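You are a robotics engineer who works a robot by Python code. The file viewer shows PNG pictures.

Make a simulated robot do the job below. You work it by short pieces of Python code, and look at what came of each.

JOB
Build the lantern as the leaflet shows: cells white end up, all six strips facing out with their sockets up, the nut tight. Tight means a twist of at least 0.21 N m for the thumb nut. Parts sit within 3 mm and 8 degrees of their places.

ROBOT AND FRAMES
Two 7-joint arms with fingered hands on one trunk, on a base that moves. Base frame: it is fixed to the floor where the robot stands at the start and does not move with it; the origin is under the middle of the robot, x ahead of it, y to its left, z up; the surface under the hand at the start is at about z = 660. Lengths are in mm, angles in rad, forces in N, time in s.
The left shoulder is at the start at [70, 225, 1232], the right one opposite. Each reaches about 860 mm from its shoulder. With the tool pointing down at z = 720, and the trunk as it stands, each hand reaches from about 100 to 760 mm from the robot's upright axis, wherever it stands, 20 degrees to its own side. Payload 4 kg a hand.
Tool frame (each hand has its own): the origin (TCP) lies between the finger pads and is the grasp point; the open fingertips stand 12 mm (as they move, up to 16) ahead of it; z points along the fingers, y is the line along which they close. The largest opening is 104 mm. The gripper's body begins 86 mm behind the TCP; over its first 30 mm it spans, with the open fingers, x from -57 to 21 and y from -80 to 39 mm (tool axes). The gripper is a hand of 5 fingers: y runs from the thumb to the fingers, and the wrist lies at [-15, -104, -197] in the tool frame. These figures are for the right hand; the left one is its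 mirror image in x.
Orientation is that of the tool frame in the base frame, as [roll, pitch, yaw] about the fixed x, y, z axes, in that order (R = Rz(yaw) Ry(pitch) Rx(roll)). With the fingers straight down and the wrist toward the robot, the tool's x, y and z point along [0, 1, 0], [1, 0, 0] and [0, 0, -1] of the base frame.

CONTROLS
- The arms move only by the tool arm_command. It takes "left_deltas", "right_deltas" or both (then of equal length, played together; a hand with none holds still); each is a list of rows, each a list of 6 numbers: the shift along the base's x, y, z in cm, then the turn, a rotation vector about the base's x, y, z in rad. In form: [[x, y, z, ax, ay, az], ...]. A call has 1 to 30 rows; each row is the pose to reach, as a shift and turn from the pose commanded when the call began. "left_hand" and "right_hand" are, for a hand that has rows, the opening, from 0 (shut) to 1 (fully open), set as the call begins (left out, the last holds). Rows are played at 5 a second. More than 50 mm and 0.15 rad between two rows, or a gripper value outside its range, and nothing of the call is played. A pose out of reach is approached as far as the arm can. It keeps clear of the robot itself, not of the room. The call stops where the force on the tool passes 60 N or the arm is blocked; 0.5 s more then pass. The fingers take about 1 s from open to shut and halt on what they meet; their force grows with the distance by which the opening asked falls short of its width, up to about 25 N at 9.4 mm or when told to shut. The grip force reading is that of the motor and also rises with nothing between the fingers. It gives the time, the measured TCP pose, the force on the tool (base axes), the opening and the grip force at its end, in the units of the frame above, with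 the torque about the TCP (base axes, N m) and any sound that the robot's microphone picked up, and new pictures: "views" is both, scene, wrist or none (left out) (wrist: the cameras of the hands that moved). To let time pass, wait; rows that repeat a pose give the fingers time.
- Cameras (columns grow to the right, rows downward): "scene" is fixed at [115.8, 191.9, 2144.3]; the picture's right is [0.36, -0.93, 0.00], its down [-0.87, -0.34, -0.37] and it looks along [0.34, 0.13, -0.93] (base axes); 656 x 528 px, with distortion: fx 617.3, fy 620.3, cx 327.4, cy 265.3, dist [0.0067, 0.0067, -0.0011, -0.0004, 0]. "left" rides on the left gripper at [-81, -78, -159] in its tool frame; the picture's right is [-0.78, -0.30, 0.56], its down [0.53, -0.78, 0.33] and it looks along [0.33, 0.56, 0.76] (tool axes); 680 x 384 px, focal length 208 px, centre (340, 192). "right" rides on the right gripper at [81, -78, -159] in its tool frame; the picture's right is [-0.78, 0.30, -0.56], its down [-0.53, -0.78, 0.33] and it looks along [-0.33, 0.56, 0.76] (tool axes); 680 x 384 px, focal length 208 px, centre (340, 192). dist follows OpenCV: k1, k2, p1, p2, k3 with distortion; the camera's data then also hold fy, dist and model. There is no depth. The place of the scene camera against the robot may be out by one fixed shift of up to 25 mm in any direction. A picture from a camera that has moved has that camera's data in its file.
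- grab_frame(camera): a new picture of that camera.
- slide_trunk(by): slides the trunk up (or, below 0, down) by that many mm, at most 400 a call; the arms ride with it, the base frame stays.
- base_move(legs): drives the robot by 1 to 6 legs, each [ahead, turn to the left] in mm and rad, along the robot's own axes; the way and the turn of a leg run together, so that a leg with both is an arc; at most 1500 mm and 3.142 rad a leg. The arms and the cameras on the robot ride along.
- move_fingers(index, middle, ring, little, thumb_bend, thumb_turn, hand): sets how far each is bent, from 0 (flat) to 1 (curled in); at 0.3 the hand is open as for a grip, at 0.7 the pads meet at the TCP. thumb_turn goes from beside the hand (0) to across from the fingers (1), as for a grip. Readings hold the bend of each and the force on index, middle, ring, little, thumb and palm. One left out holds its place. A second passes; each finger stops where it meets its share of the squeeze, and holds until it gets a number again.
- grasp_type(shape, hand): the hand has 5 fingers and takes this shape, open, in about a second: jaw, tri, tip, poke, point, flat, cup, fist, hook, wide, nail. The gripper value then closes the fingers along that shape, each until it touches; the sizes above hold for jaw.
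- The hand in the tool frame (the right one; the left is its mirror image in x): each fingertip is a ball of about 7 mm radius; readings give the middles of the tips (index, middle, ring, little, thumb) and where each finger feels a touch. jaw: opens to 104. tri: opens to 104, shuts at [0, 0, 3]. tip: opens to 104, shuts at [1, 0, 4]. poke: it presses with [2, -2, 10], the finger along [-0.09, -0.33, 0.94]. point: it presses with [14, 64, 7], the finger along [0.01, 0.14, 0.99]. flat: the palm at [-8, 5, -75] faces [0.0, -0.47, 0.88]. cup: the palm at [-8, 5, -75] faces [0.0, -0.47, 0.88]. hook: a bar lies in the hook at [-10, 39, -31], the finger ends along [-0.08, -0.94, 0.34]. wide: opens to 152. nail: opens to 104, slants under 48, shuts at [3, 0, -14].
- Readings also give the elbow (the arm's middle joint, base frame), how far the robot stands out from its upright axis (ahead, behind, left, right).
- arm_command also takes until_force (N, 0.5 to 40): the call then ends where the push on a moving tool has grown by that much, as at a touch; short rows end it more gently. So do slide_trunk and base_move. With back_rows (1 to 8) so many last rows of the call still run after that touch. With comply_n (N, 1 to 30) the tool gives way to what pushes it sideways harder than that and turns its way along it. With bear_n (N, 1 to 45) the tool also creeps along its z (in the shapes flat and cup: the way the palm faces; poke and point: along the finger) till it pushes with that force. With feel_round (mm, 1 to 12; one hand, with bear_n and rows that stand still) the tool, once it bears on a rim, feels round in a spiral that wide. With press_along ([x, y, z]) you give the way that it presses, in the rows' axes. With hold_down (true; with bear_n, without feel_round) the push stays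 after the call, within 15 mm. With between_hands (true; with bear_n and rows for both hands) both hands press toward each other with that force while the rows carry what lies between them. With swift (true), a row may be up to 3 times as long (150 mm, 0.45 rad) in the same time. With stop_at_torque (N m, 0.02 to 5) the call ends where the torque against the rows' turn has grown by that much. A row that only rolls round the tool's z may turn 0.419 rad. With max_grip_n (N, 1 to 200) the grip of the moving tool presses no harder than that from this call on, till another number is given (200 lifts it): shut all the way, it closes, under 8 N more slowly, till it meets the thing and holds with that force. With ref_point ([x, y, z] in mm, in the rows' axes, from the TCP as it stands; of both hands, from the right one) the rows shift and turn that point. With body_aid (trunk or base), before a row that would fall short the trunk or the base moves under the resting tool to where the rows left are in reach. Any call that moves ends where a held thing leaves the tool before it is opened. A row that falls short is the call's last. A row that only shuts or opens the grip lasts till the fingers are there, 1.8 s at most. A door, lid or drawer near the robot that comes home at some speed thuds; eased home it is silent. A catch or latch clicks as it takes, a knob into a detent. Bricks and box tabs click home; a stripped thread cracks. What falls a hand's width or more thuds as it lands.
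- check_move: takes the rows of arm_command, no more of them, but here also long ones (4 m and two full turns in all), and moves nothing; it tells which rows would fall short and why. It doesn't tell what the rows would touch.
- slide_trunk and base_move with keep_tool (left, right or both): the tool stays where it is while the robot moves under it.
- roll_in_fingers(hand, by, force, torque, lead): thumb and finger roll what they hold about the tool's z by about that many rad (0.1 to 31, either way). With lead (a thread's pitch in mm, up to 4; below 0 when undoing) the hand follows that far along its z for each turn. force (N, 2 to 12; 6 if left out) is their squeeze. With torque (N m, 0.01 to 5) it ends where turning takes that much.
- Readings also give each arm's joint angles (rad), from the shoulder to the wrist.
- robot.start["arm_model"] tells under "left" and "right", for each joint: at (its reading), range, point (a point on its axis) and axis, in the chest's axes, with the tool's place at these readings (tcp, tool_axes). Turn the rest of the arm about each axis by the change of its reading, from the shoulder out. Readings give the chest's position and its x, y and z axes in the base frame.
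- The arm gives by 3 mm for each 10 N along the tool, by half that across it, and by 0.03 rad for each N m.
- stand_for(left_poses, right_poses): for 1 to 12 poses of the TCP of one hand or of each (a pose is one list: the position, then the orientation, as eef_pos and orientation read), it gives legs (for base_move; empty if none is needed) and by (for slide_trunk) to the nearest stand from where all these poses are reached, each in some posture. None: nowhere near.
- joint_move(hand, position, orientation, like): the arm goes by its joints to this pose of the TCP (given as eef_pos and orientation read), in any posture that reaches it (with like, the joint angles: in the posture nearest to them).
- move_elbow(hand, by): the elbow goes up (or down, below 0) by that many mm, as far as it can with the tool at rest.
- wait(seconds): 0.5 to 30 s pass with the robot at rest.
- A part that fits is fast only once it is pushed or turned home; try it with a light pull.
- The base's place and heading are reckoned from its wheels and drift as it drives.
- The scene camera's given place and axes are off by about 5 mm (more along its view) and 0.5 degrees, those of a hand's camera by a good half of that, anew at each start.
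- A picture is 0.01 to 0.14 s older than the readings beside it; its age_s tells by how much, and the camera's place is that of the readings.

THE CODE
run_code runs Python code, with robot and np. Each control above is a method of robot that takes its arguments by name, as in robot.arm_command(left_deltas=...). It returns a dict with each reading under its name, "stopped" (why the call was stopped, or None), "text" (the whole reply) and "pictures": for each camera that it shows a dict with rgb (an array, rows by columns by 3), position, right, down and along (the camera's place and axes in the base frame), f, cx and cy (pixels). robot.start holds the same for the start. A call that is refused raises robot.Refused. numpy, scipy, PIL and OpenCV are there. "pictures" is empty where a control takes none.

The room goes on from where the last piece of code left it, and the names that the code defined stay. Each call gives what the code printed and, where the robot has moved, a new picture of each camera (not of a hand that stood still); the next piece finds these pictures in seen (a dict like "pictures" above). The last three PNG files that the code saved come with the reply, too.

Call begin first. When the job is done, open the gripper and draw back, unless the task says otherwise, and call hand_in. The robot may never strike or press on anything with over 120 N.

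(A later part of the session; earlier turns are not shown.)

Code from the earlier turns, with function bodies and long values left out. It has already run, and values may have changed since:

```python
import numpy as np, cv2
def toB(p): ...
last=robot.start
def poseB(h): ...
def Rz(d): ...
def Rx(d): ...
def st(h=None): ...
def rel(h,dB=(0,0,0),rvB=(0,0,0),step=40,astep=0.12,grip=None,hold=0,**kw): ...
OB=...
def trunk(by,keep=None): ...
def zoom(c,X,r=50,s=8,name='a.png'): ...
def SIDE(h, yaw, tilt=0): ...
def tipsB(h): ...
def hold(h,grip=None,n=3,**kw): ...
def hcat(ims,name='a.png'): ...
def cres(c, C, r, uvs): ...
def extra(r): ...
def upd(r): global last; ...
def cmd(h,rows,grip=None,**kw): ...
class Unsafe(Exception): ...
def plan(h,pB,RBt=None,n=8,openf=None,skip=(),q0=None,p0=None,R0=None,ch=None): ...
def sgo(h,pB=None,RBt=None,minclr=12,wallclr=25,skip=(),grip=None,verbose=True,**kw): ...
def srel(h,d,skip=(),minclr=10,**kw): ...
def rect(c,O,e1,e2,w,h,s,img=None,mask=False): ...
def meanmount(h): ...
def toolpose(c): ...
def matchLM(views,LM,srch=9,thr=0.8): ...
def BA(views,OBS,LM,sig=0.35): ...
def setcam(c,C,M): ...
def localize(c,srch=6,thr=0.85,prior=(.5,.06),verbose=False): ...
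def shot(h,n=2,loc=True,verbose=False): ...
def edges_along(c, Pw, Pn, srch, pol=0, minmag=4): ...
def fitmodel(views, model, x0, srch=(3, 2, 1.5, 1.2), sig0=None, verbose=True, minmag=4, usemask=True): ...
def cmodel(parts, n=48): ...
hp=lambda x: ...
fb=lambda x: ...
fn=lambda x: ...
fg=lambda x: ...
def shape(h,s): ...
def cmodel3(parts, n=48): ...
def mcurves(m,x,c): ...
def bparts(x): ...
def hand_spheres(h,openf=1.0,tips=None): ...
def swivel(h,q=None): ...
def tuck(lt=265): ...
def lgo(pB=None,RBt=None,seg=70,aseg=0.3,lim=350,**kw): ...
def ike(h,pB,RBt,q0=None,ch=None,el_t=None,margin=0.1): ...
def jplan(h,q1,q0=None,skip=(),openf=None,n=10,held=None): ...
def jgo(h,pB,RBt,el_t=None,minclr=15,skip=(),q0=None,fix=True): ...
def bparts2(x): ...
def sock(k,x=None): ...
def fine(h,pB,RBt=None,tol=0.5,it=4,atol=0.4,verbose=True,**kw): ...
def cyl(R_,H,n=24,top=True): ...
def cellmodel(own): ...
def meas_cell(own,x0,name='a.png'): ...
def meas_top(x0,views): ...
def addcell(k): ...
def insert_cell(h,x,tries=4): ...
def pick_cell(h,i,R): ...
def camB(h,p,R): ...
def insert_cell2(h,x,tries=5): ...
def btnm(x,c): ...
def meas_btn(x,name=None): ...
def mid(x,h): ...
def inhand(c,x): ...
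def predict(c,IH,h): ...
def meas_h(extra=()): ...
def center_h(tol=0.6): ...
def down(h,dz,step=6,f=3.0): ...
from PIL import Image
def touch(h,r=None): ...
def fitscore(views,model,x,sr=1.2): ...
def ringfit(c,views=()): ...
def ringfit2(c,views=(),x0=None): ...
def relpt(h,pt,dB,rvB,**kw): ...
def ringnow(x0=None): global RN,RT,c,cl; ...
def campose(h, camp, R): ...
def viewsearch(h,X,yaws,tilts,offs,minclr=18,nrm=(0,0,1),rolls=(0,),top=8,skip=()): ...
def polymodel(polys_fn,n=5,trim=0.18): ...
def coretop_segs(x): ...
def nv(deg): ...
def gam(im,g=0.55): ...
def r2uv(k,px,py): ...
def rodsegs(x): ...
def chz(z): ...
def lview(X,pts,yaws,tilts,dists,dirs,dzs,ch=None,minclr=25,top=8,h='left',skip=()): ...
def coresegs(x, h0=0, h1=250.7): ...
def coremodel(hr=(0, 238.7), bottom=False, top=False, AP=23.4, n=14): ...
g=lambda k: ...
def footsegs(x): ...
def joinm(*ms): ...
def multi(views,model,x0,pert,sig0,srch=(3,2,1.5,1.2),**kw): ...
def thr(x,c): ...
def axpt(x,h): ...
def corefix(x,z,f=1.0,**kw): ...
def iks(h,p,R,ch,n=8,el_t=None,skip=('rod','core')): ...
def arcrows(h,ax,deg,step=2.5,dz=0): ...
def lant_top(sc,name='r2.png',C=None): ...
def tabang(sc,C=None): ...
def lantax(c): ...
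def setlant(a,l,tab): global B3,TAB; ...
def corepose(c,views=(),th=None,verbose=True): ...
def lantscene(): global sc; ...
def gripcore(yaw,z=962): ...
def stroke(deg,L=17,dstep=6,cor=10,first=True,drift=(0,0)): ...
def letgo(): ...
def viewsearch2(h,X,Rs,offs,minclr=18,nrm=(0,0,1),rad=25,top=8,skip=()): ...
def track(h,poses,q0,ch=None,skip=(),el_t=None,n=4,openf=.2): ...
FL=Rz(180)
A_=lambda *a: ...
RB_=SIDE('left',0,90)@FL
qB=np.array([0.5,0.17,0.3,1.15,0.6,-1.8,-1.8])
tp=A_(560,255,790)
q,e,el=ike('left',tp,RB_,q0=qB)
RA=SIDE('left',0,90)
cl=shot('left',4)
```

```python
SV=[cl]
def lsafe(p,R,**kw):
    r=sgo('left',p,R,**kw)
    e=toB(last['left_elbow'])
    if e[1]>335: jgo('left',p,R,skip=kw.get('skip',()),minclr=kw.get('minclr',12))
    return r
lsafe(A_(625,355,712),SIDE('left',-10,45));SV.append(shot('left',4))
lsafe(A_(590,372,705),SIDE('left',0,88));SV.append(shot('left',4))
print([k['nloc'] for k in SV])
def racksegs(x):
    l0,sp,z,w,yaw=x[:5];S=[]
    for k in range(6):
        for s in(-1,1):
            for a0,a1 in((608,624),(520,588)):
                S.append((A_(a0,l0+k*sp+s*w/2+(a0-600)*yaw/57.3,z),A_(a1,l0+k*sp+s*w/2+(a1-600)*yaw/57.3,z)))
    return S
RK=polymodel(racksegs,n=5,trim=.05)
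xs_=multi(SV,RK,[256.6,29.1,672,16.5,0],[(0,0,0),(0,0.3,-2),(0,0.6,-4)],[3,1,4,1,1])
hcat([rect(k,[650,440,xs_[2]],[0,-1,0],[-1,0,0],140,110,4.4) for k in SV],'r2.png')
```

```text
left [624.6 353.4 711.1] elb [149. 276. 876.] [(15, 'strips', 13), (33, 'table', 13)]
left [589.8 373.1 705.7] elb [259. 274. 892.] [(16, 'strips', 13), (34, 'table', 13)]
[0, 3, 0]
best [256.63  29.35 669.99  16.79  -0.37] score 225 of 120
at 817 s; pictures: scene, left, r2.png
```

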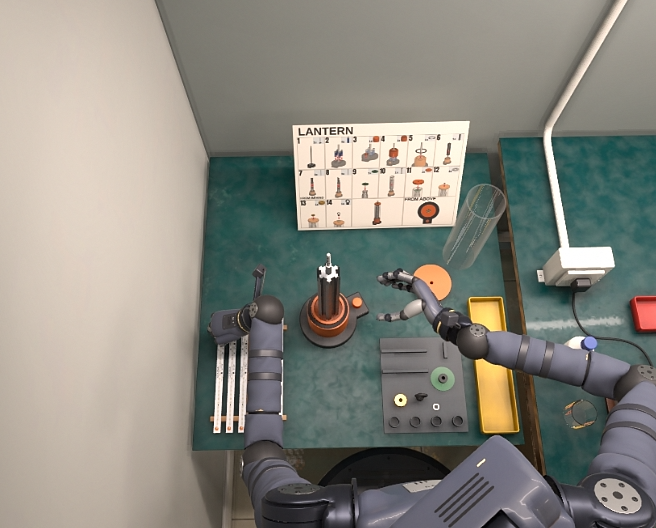

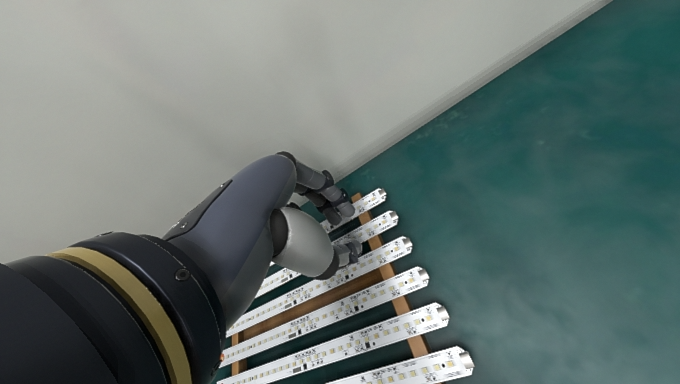

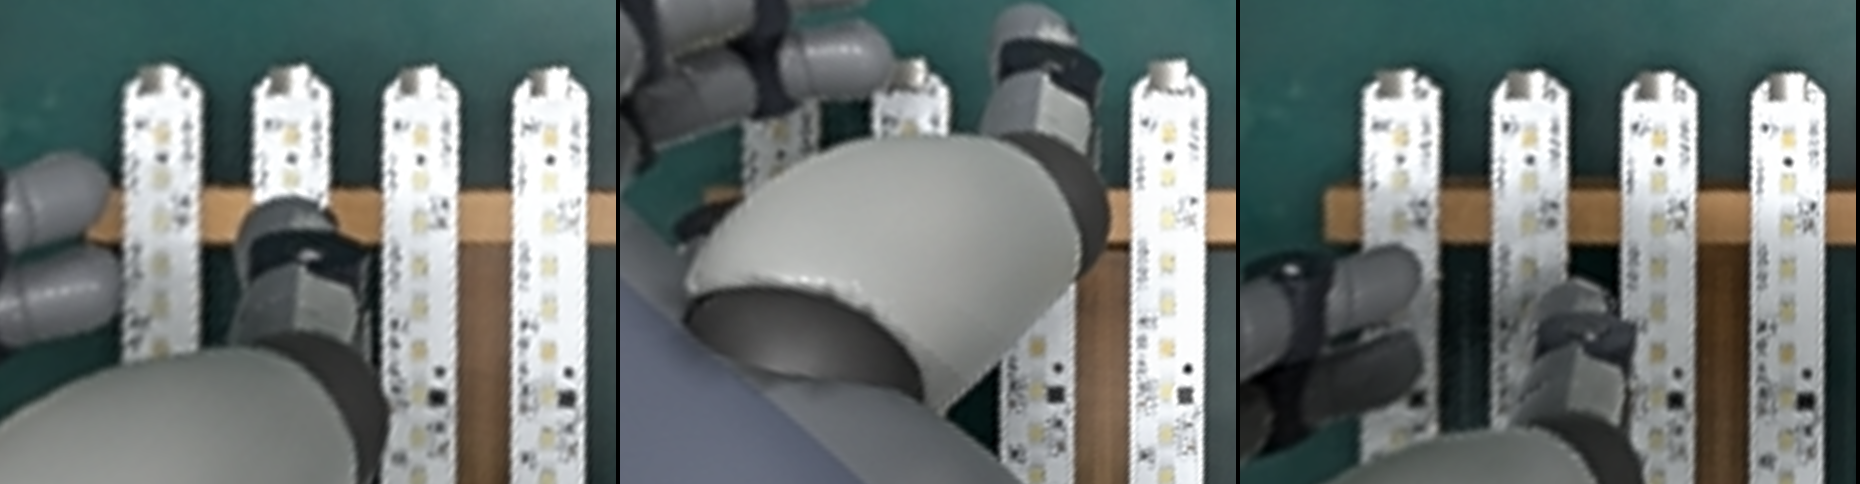

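```python
OB['wall']=lambda P_:458-P_[:,1]
def stripfit(c,l_guess,a_rng=((520,588),(610,626)),z=670.0,verbose=True,yaw=0):
    def segs(x):
        return [(A_(a0,x[0]+s*x[2]/2+(a0-600)*x[1]/57.3,z),A_(a1,x[0]+s*x[2]/2+(a1-600)*x[1]/57.3,z)) for s in(-1,1) for a0,a1 in a_rng]
    m=polymodel(segs,n=10,trim=.03)
    b=[]
    for d in(-2,0,2):
        x=fitmodel([c],m,[l_guess+d,yaw,16.8],srch=(2.5,1.5,1.2),sig0=[3,1,.2],verbose=False);b.append((fitscore([c],m,x),x))
    s,x=max(b,key=lambda t:t[0])
    if verbose:print('strip',x,'score',round(s))
    return x
def tipsT(h,n=4):
    T=[]
    for i in range(n):T.append(np.array(upd(robot.wait(seconds=0.5))[h+'_fingertips']))
    return np.mean(T,0)
LS=[256.6+29.35*k for k in range(6)]
RP=Rx(3)@RA;print(RP)
hold('left',0.18,n=3)
G=A_(555,LS[5]+0.7,669.2)-RP@A_(0,-0.3,3.5)
r=sgo('left',G+[0,0,22],RP,minclr=4,wallclr=2,step=10,until_force=3);print(r['stopped'])
cl=fine('left',G+[0,0,14],RP,tol=0.5,it=2,until_force=3)
print(last['left_fingertips'],last['left_finger_gap']);print(tipsB('left')[[0,1,4]])
x5=stripfit(cl,LS[5],((570,592),(610,626)));x4=stripfit(cl,LS[4],((570,592),(610,626)))
Image.fromarray(zoom(cl,(330,220),70,6,None)).save('r2.png')
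```

```text
[[-1.    0.    0.  ]
 [ 0.    1.    0.05]
 [-0.    0.05 -1.  ]]
left [555.1 403.5 695.3] elb [229. 285. 889.] [(5, 'strips', 34), (10, 'wall', 9)]
None
 fine [ 0.33  0.69 -8.92] [-0.02 -0.14  0.03] 0
 fine [0.38 0.75 0.5 ] [-0.   -0.2   0.06] 0
 fine [-0.12 -1.27  0.69] [-0.04 -0.17  0.05] 0
[[-9.1, 15.7, 3.9], [8.8, 16.4, 3.6], [24.8, -6.5, -55.0], [36.2, -8.6, -61.9], [0.4, -16.6, 3.1]] 17.4
[[563.94 420.69 682.39]
 [546.04 421.4  682.8 ]
 [554.39 388.4  681.53]]
strip [403.05  -0.61  17.19] score 38
strip [373.63  -0.52  16.97] score 39
at 821 s; pictures: scene, left, r2.png
```

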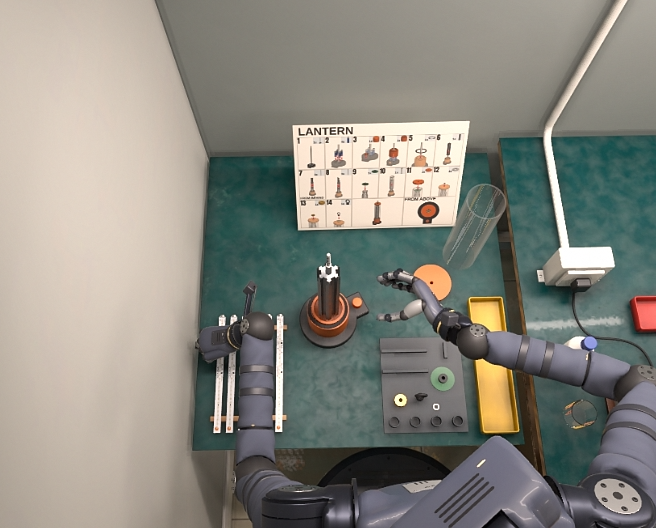

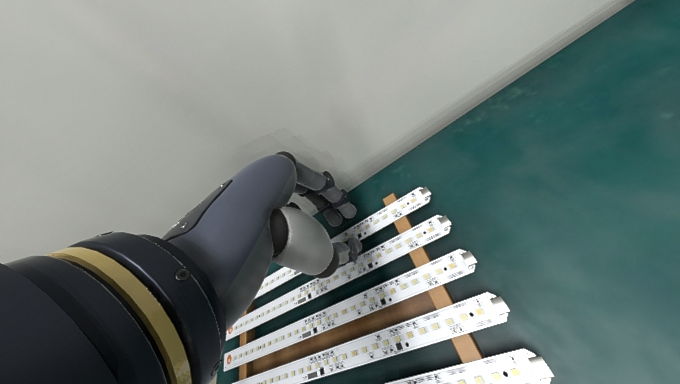

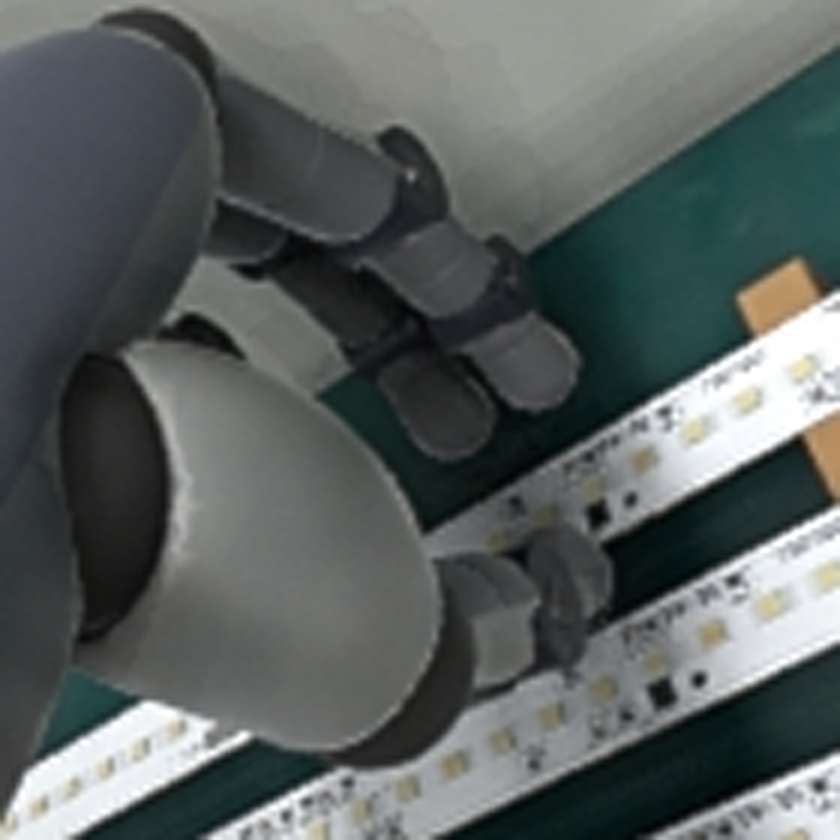

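```python
r=rel('left',[0,0,-12.8],step=1.5,until_force=2.0);print(r['stopped']);st('left');touch('left')
T=tipsT('left',3);p,R=poseB('left');print((T@R.T+p)[[0,1,4]])
cl=shot('left',2)
x5=stripfit(cl,LS[5],((570,592),(610,626)));x4=stripfit(cl,LS[4],((570,592),(610,626)))
Image.fromarray(zoom(cl,(330,220),70,6,None)).save('r2.png')
```

```text
None
left B [553.69 404.42 671.9 ] z [-0.004, 0.053, -0.999] y [0.002, 0.999, 0.053] F [-0.62 -0.72 -0.2 ] T [0.01, -0.02, 0.0] gap 17.4 gf 0.1 ff [0.0, 0.1, 0.0, 0.1, 0.2, 0.1] elb [232.8  284.02 888.  ] q [0.18, 0.3, -0.06, 1.39, -0.39, -1.57, 1.58]
[] gap 17.4 ff [0.0, 0.1, 0.0, 0.1, 0.2, 0.1] tips [-9.1, 15.7, 3.9] [0.4, -16.6, 3.1]
[[562.84 420.38 668.81]
 [544.95 421.09 669.18]
 [553.3  388.1  667.93]]
strip [405.05   0.06  17.21] score 38
strip [372.82  -1.85  15.68] score 20
at 825 s; pictures: scene, left, r2.png
```

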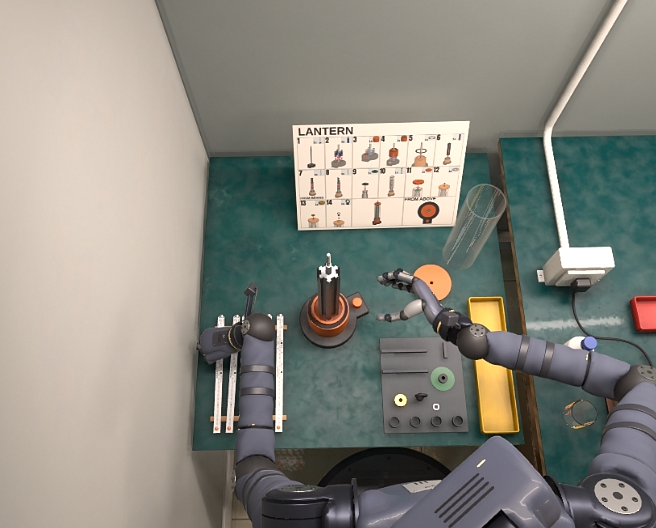

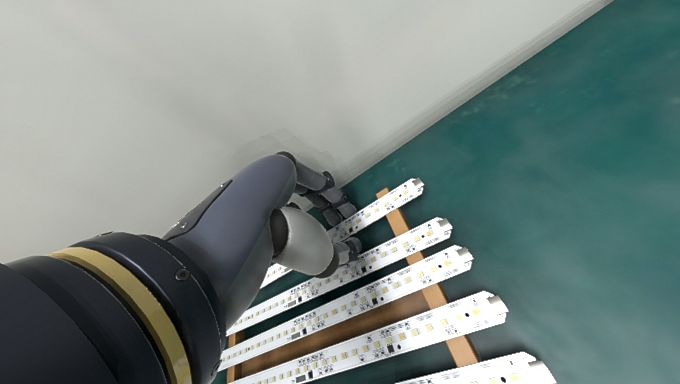

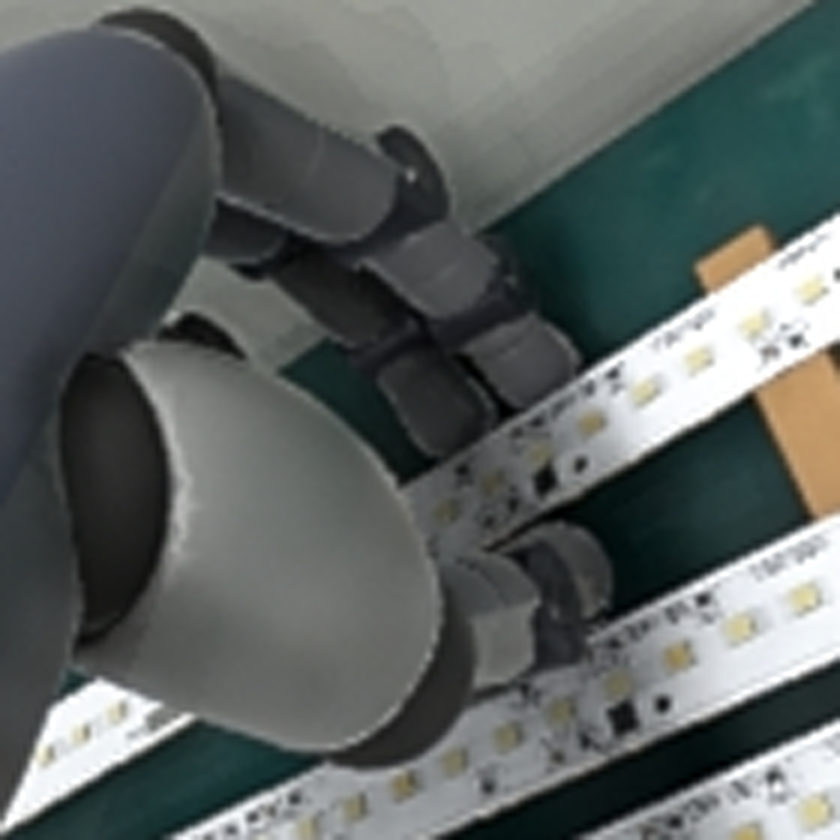

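```python
rel('left',[0,0,0.6],hold=1)
r=hold('left',0.0,n=5,max_grip_n=9);touch('left');st('left')
c0=shot('left',2)
r=rel('left',[0,0,4],step=1.5,hold=2);touch('left');st('left')
c1=shot('left',2)
r=upd(robot.wait(seconds=4));touch('left')
c2=shot('left',2)
hcat([zoom(k,(325,255),115,3,None) for k in(c0,c1,c2)],'r2.png')
```

```text
['left_touch: [[-8.7, 2.1, 2.2], [9.2, 3.5, 1.0], -, -, [-1.0, -0.2, 1.0]]'] gap 5.7 ff [2.8, 2.2, 0.1, 0.0, 5.1, 0.1] tips [-7.8, 7.0, 3.7] [0.0, -4.4, 1.5]
left B [555.28 405.93 675.1 ] z [-0.002, 0.053, -0.999] y [0.001, 0.999, 0.053] F [-0.07  0.35  0.1 ] T [-0.03, 0.0, -0.01] gap 5.7 gf 8.3 ff [2.8, 2.2, 0.1, 0.0, 5.1, 0.1] elb [228.71 287.76 885.5 ] q [0.18, 0.3, -0.06, 1.39, -0.39, -1.57, 1.58]
['left_touch: [[-7.9, 1.8, 0.7], [9.6, 3.5, 1.6], -, -, [-1.4, -0.2, 1.1]]'] gap 4.5 ff [3.5, 2.3, 0.0, 0.1, 5.4, 0.0] tips [-8.4, 7.3, 2.3] [0.0, -4.4, 1.5]
left B [555.21 403.9  677.6 ] z [-0.002, 0.053, -0.999] y [0.001, 0.999, 0.053] F [ 0.08  0.18 -0.2 ] T [-0.03, -0.01, -0.01] gap 4.5 gf 9.4 ff [3.5, 2.3, 0.0, 0.1, 5.4, 0.0] elb [231.03 289.18 890.6 ] q [0.18, 0.3, -0.06, 1.4, -0.39, -1.58, 1.58]
['left_touch: [[-8.2, 1.8, 1.2], [8.7, 2.3, 2.2], -, -, [0.4, 0.5, 0.5]]'] gap 3.7 ff [3.6, 2.6, 0.0, 0.0, 6.2, 0.0] tips [-8.0, 6.1, 3.5] [0.0, -4.4, 1.5]
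at 832 s; pictures: scene, left
```

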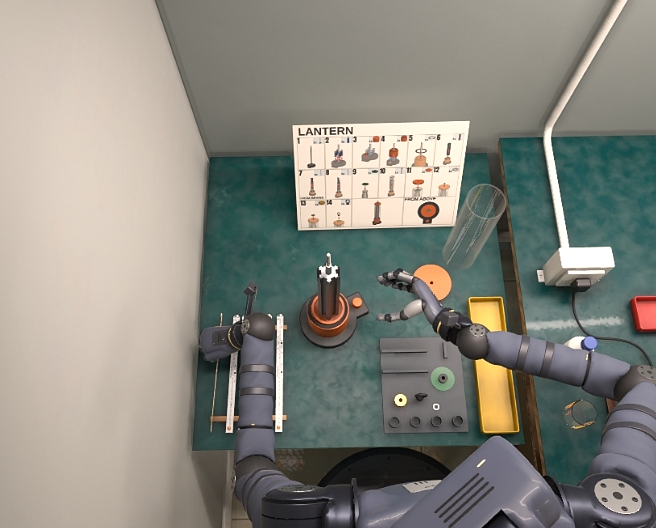

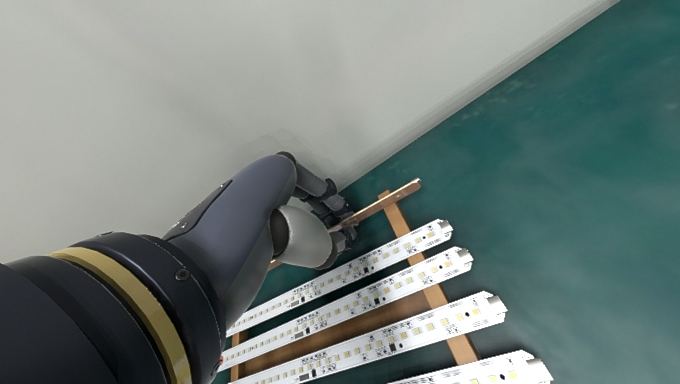

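```python
def lpos(h,target,tol=0.5,it=3):
    for i in range(it):
        p,R=poseB(h);d=np.array(target)-p
        if np.linalg.norm(d)<tol:break
        rel(h,d,step=5,hold=2)
    return poseB(h)[0]
print(lpos('left',[555.2,403.5,681.8]))
c0=shot('left',2)
r=hold('left',0.045,n=4);touch('left');print(last['left_fingertips'])
c1=shot('left',2)
hcat([gam(zoom(k,(345,225),90,5,None),.8) for k in(c0,c1)],'r1.png')
```

```text
[555.48 403.25 681.8 ]
['left_touch: [[-6.2, 1.3, 1.5], [9.0, 3.8, 1.8], -, -, [-0.1, 0.0, 1.1]]'] gap 4.7 ff [0.8, 0.5, 0.0, 0.0, 1.3, 0.0] tips [-8.1, 7.5, 3.1] [0.1, -7.2, 2.3]
[[-8.1, 7.5, 3.1], [9.1, 8.9, 4.5], [24.3, -3.5, -65.1], [36.2, -6.2, -70.8], [0.1, -7.2, 2.3]]
at 835 s; pictures: scene, left, r1.png
```

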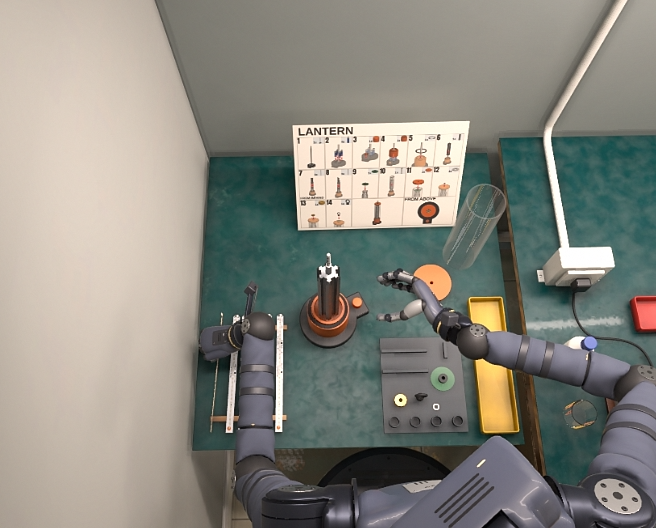

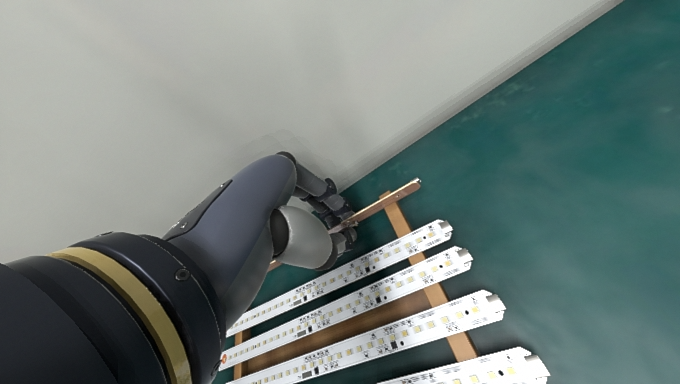

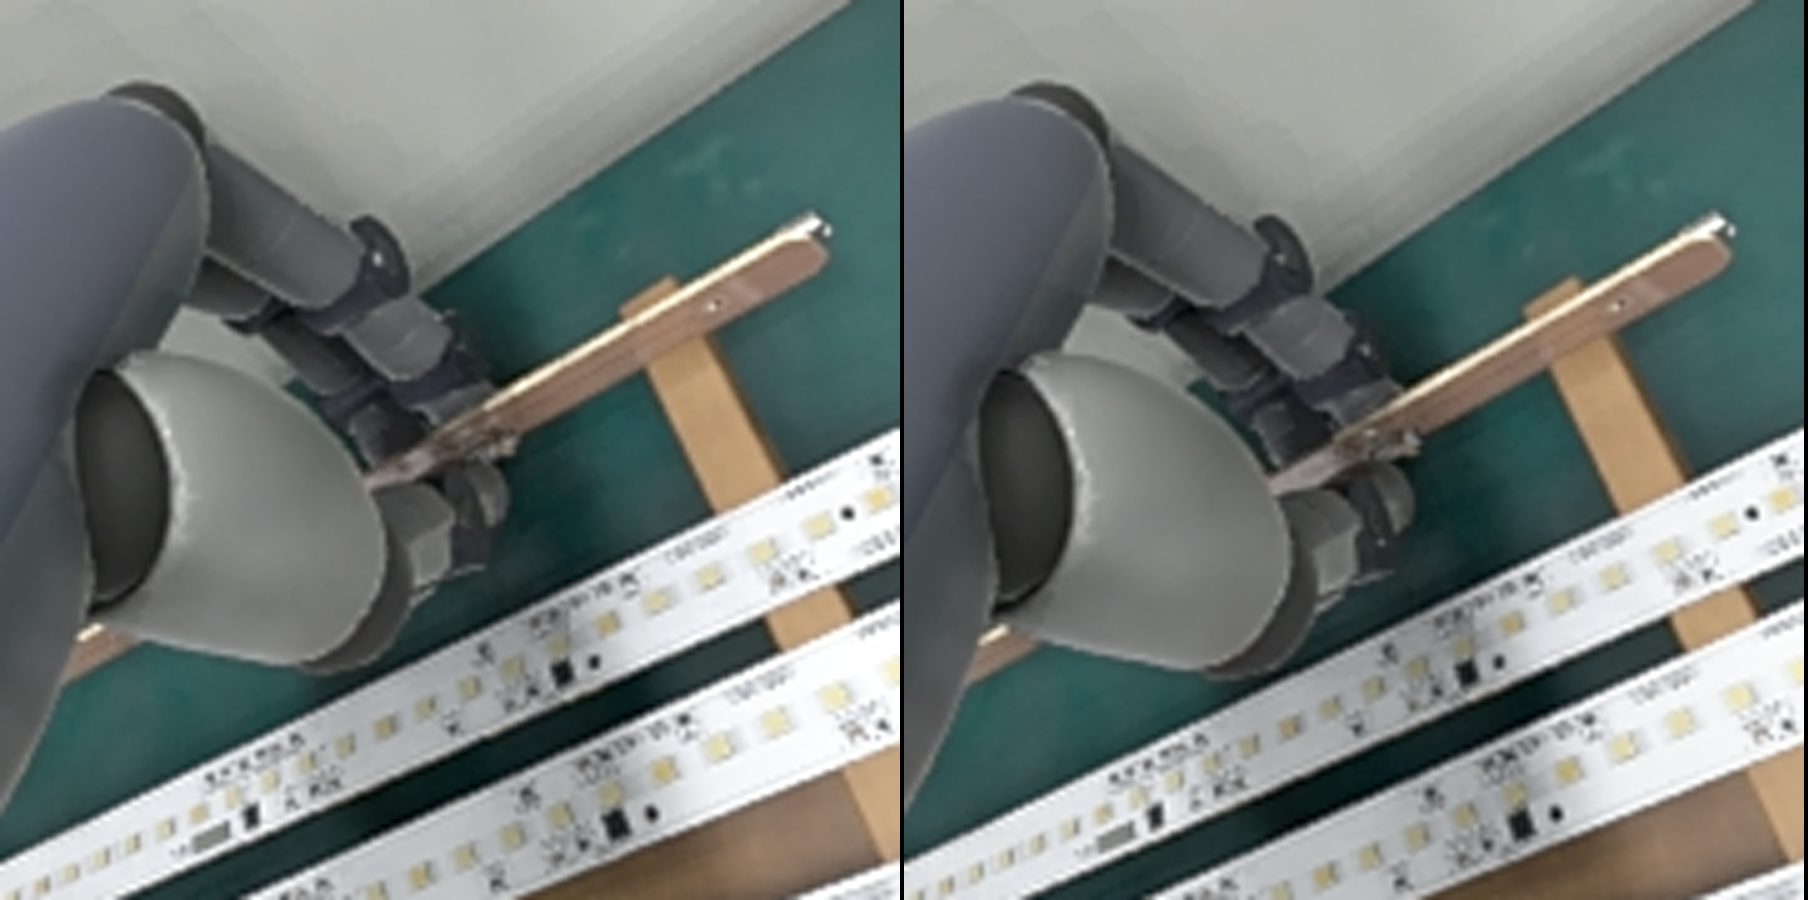

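```python
r=hold('left',0.078,n=4);touch('left');print(last['left_fingertips'])
c2=shot('left',2)
hcat([gam(zoom(k,(345,225),90,5,None),.8) for k in(c1,c2)],'r1.png')
```

```text
[] gap 5.9 ff [0.0, 0.1, 0.0, 0.1, 0.1, 0.1] tips [-7.7, 7.9, 4.1] [0.1, -7.2, 2.3]
[[-7.7, 7.9, 4.1], [9.2, 10.0, 4.4], [24.3, -3.5, -65.1], [36.2, -6.2, -70.8], [0.1, -7.2, 2.3]]
at 837 s; pictures: scene, r1.png
```

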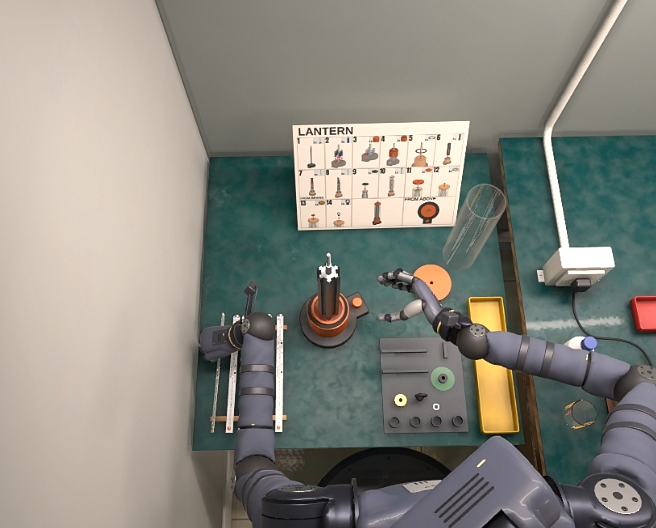

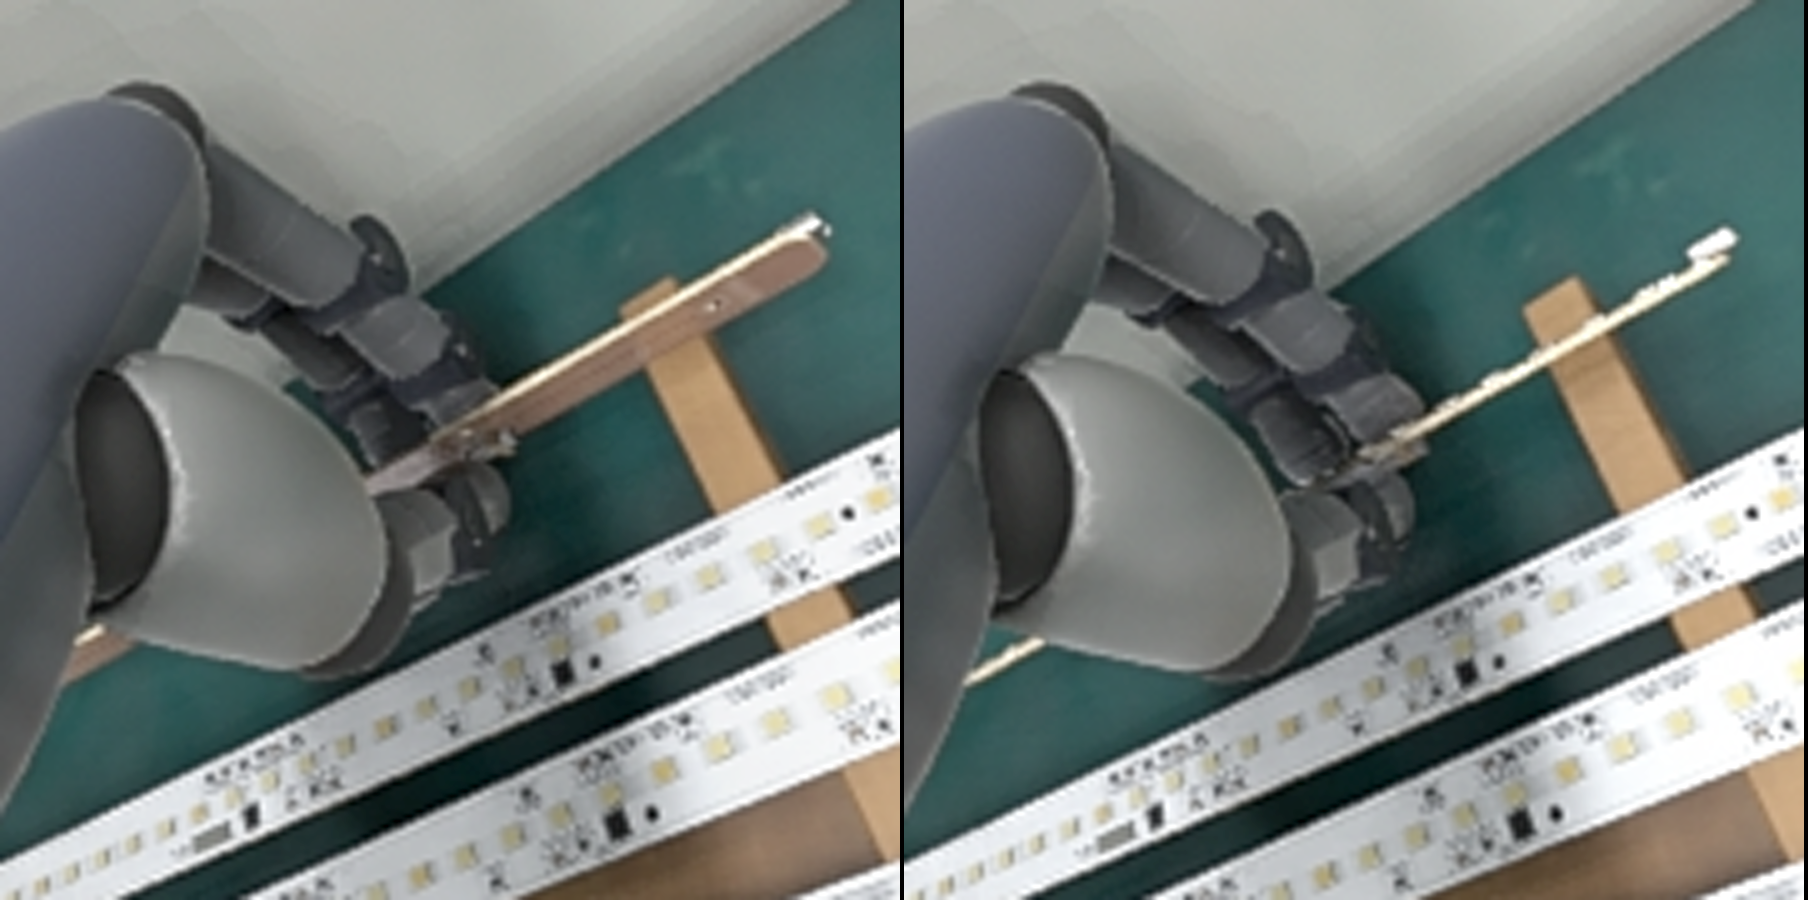

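```python
r=rel('left',[20,-0.1,0],step=4,hold=1);touch('left')
c1=shot('left',1)
r=hold('left',0.045,n=3);touch('left');print(last['left_fingertips'],poseB('left')[0])
c2=shot('left',2)
hcat([gam(zoom(k,(345,225),90,5,None),.8) for k in(c1,c2)],'r1.png')
```

```text
[] gap 5.4 ff [0.1, 0.0, 0.0, 0.0, 0.1, 0.1] tips [-7.7, 7.9, 4.1] [0.1, -7.2, 2.3]
['left_touch: [[-6.5, 2.2, -1.1], [9.4, 2.8, -0.2], -, -, [0.1, 1.1, -0.9]]'] gap 5.3 ff [0.5, 0.3, 0.0, 0.1, 0.7, 0.0] tips [-8.3, 7.2, 4.3] [0.2, -5.5, 1.4]
[[-8.3, 7.2, 4.3], [9.0, 9.4, 3.4], [24.3, -3.5, -65.1], [36.2, -6.2, -70.8], [0.2, -5.5, 1.4]] [576.27 402.79 681.8 ]
at 840 s; pictures: scene, left, r1.png
```

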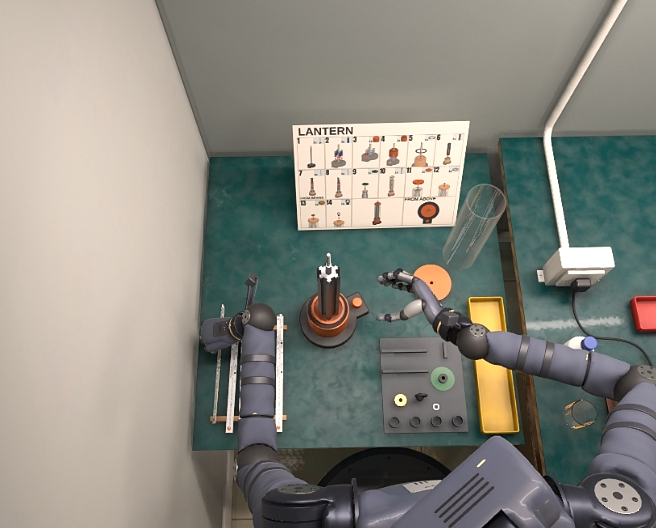

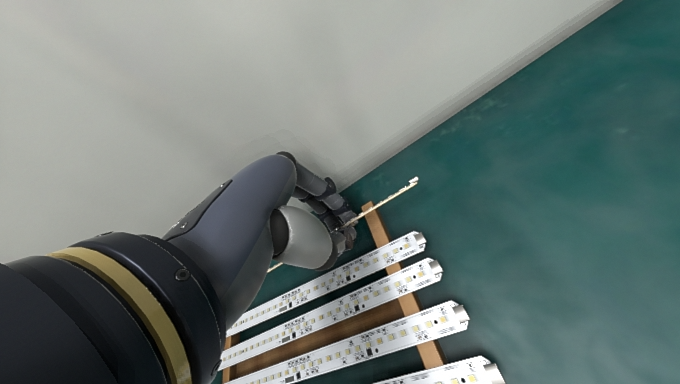

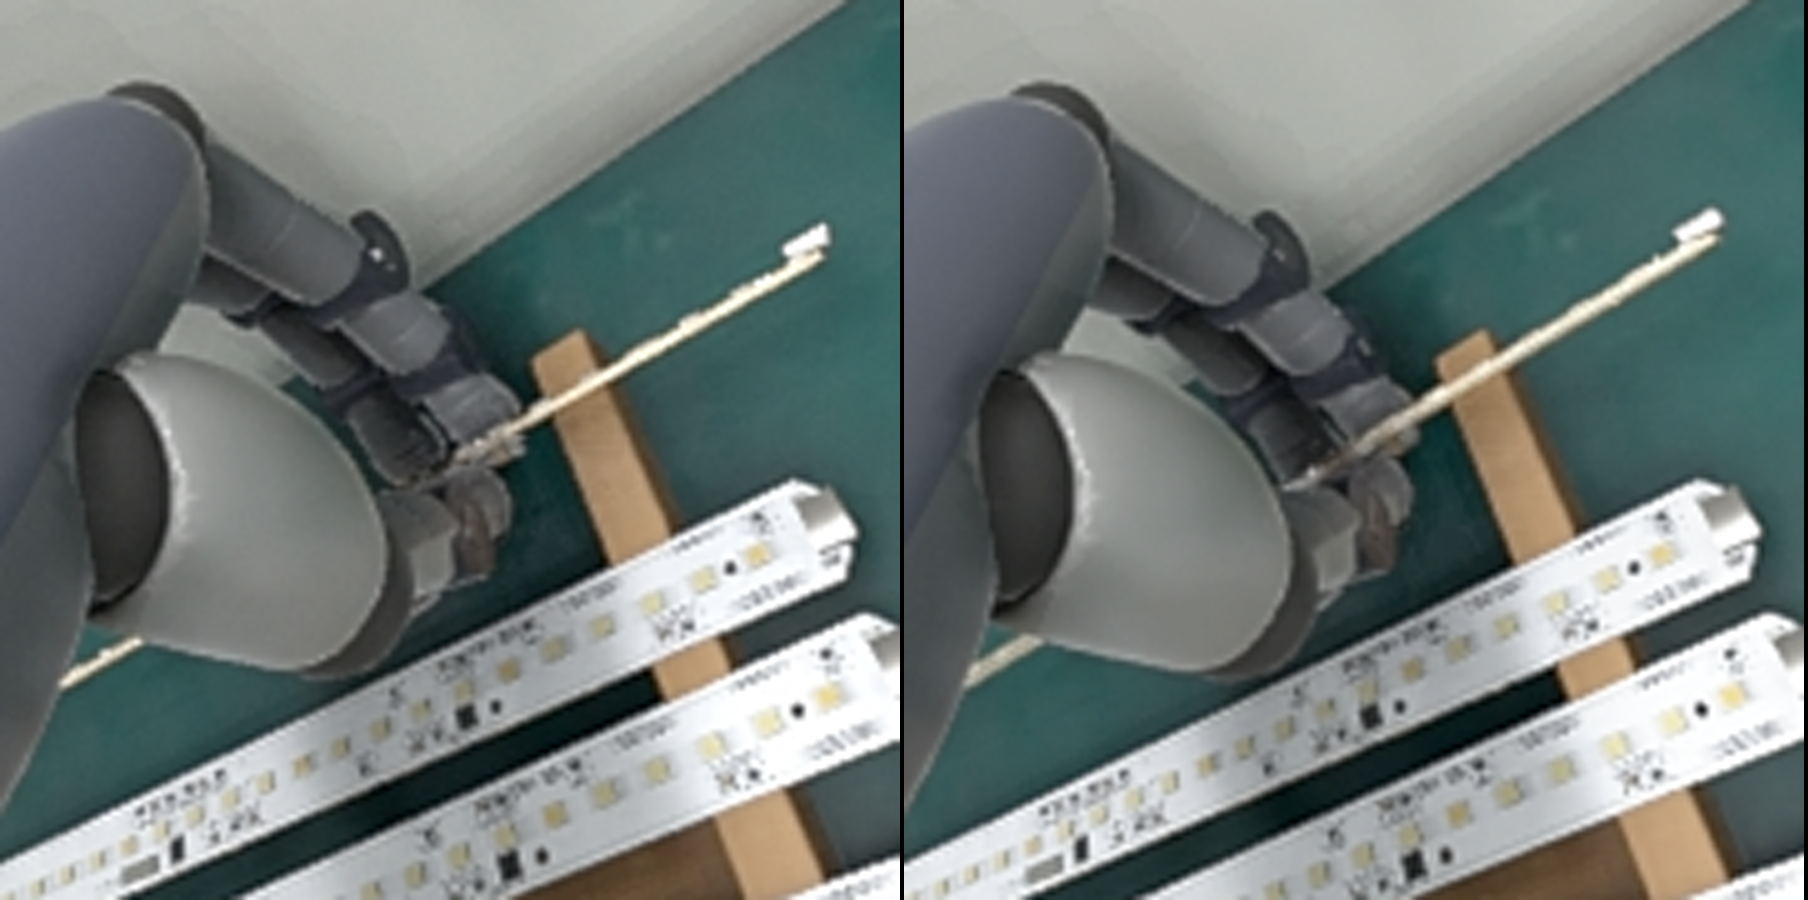

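```python
r=rel('left',[-6,0,0],step=3,hold=1)
r=hold('left',0.14,n=4);touch('left')
c1=shot('left',1)
r=rel('left',[0,-1,16],step=3,hold=2);touch('left')
cl=shot('left',2)
x5=stripfit(cl,399,((575,592),(612,640)));x4=stripfit(cl,369,((575,592),(610,626)))
hcat([gam(zoom(k,(365,225),90,5,None),.8) for k in(c1,cl)],'r1.png')
```

```text
[] gap 14.2 ff [0.0, 0.1, 0.0, 0.0, 0.0, 0.1] tips [-7.6, 14.0, 4.5] [-0.4, -15.1, 2.8]
[] gap 14.3 ff [0.0, 0.1, 0.1, 0.0, 0.0, 0.0] tips [-7.6, 14.0, 4.5] [-0.4, -15.1, 2.8]
strip [400.24  -1.59  17.27] score 39
strip [367.96  -1.96  17.01] score 39
at 843 s; pictures: scene, left, r1.png
```

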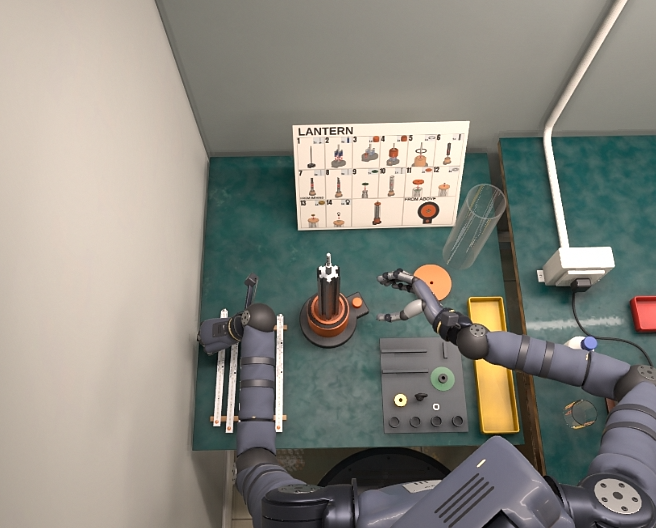

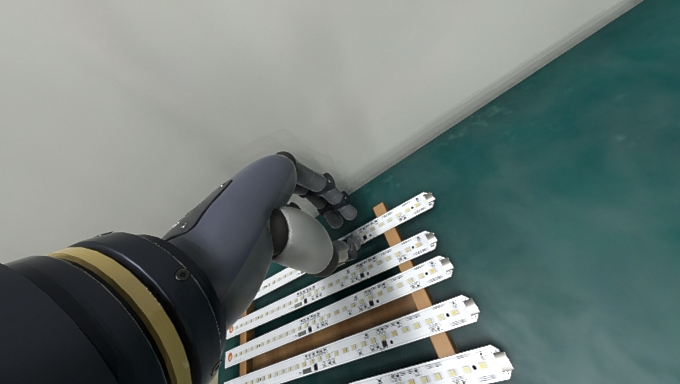

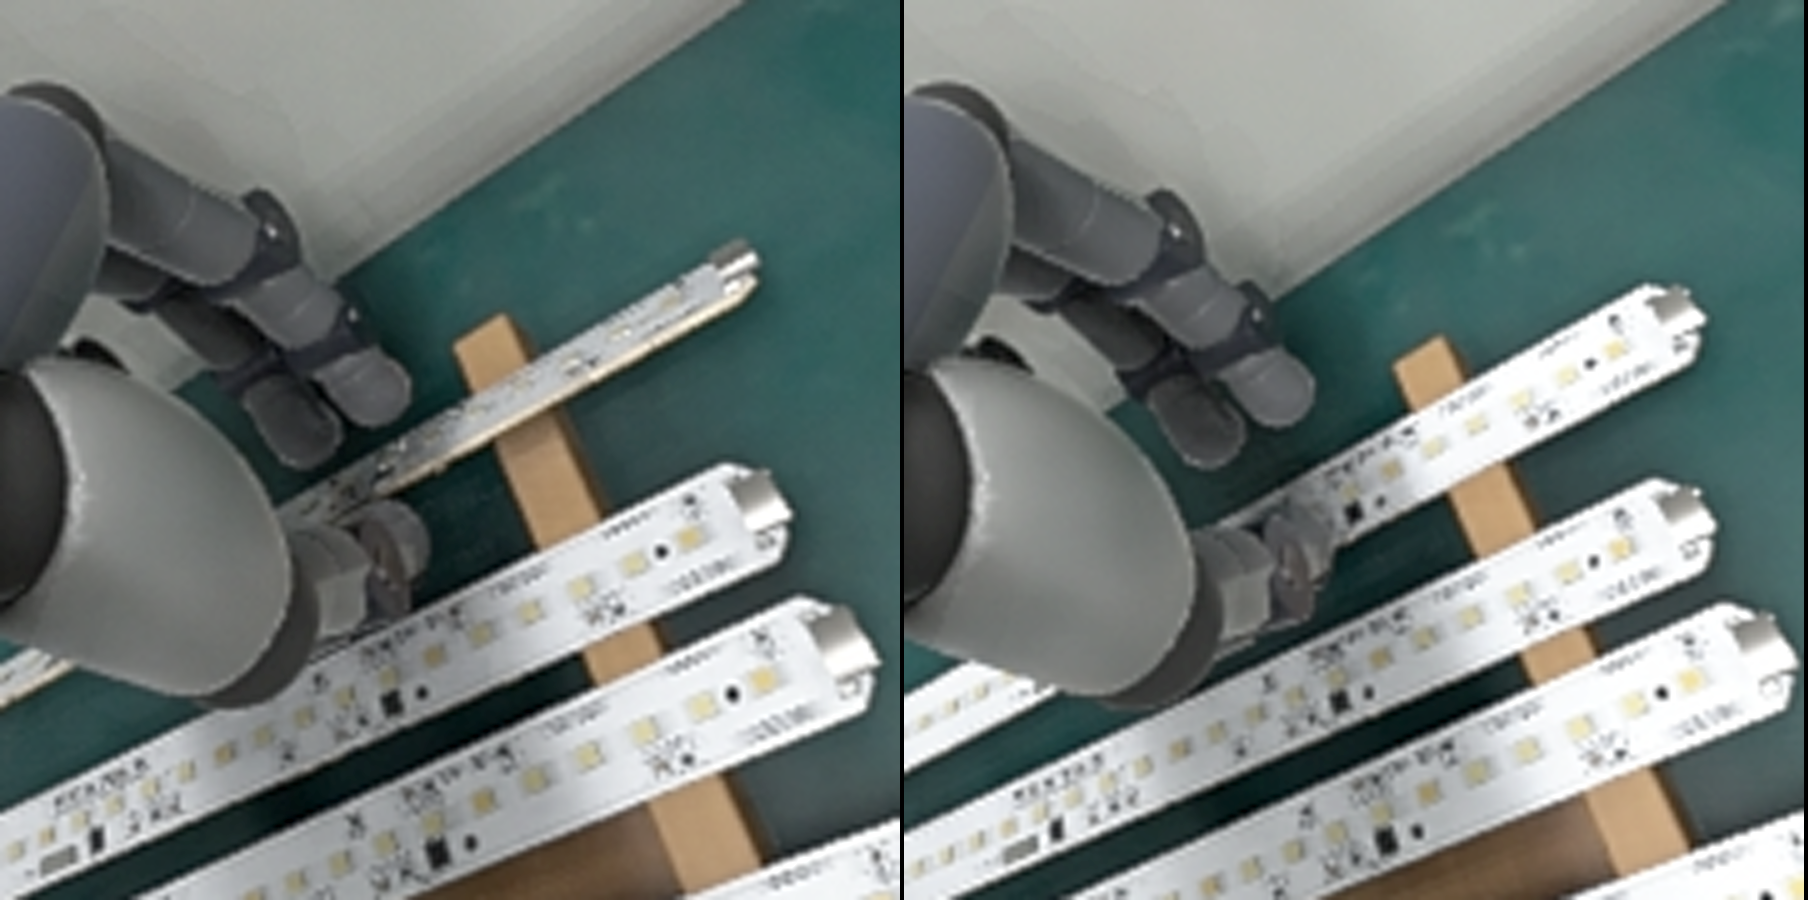

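```python
def stripend(c,x,a0=600,a1=665,z=670.0):
    # a of the strip's end, from the bright edge beside the socket
    im=rect(c,[a1,x[0]+8,z],[0,-1,0],[-1,0,0],16,a1-a0,4).astype(float).mean(2)
    prof=im[:,12:52].mean(1);i=np.where(prof>135)[0];return a1-(i[0]+.5)/4 if len(i) else None
print(stripend(cl,x5),stripend(cl,x4))
hold('left',0.19,n=2)
RP=Rz(x5[1])@Rx(5)@RA
def gtarget(x,a,zt=669.8,dl=0.8): return A_(a,x[0]+(a-600)*x[1]/57.3+dl,zt)-RP@A_(0,-0.3,3.5)
G=gtarget(x5,625)
r=sgo('left',G+[0,0,15],RP,minclr=-5,wallclr=2,step=10,until_force=3);print(r['stopped'])
lpos('left',G+[0,0,13])
cl=shot('left',2);x5=stripfit(cl,x5[0],((612,640),),yaw=x5[1]);print(stripend(cl,x5));print(tipsB('left')[[0,1,4]]);st('left')
Image.fromarray(gam(zoom(cl,(345,225),70,6,None),.8)).save('r1.png')
```

```text
649.625 633.125
left [624.8 399.6 688. ] elb [295. 272. 910.] [(-1, 'strips', 34), (14, 'wall', 9)]
None
strip [399.61  -1.64  16.87] score 12
641.375
[[634.93 417.32 682.97]
 [617.05 418.12 682.17]
 [625.01 383.05 680.23]]
left B [625.41 400.5  684.8 ] z [0.009, 0.094, -0.996] y [0.024, 0.995, 0.094] F [-0.84 -0.73 -0.2 ] T [0.03, -0.01, -0.03] gap 19.6 gf 0.0 ff [0.0, 0.0, 0.0, 0.0, 0.0, 0.0] elb [297.88 272.66 906.3 ] q [0.4, 0.26, -0.12, 1.13, -0.46, -1.51, 1.59]
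at 849 s; pictures: scene, left, r1.png
```

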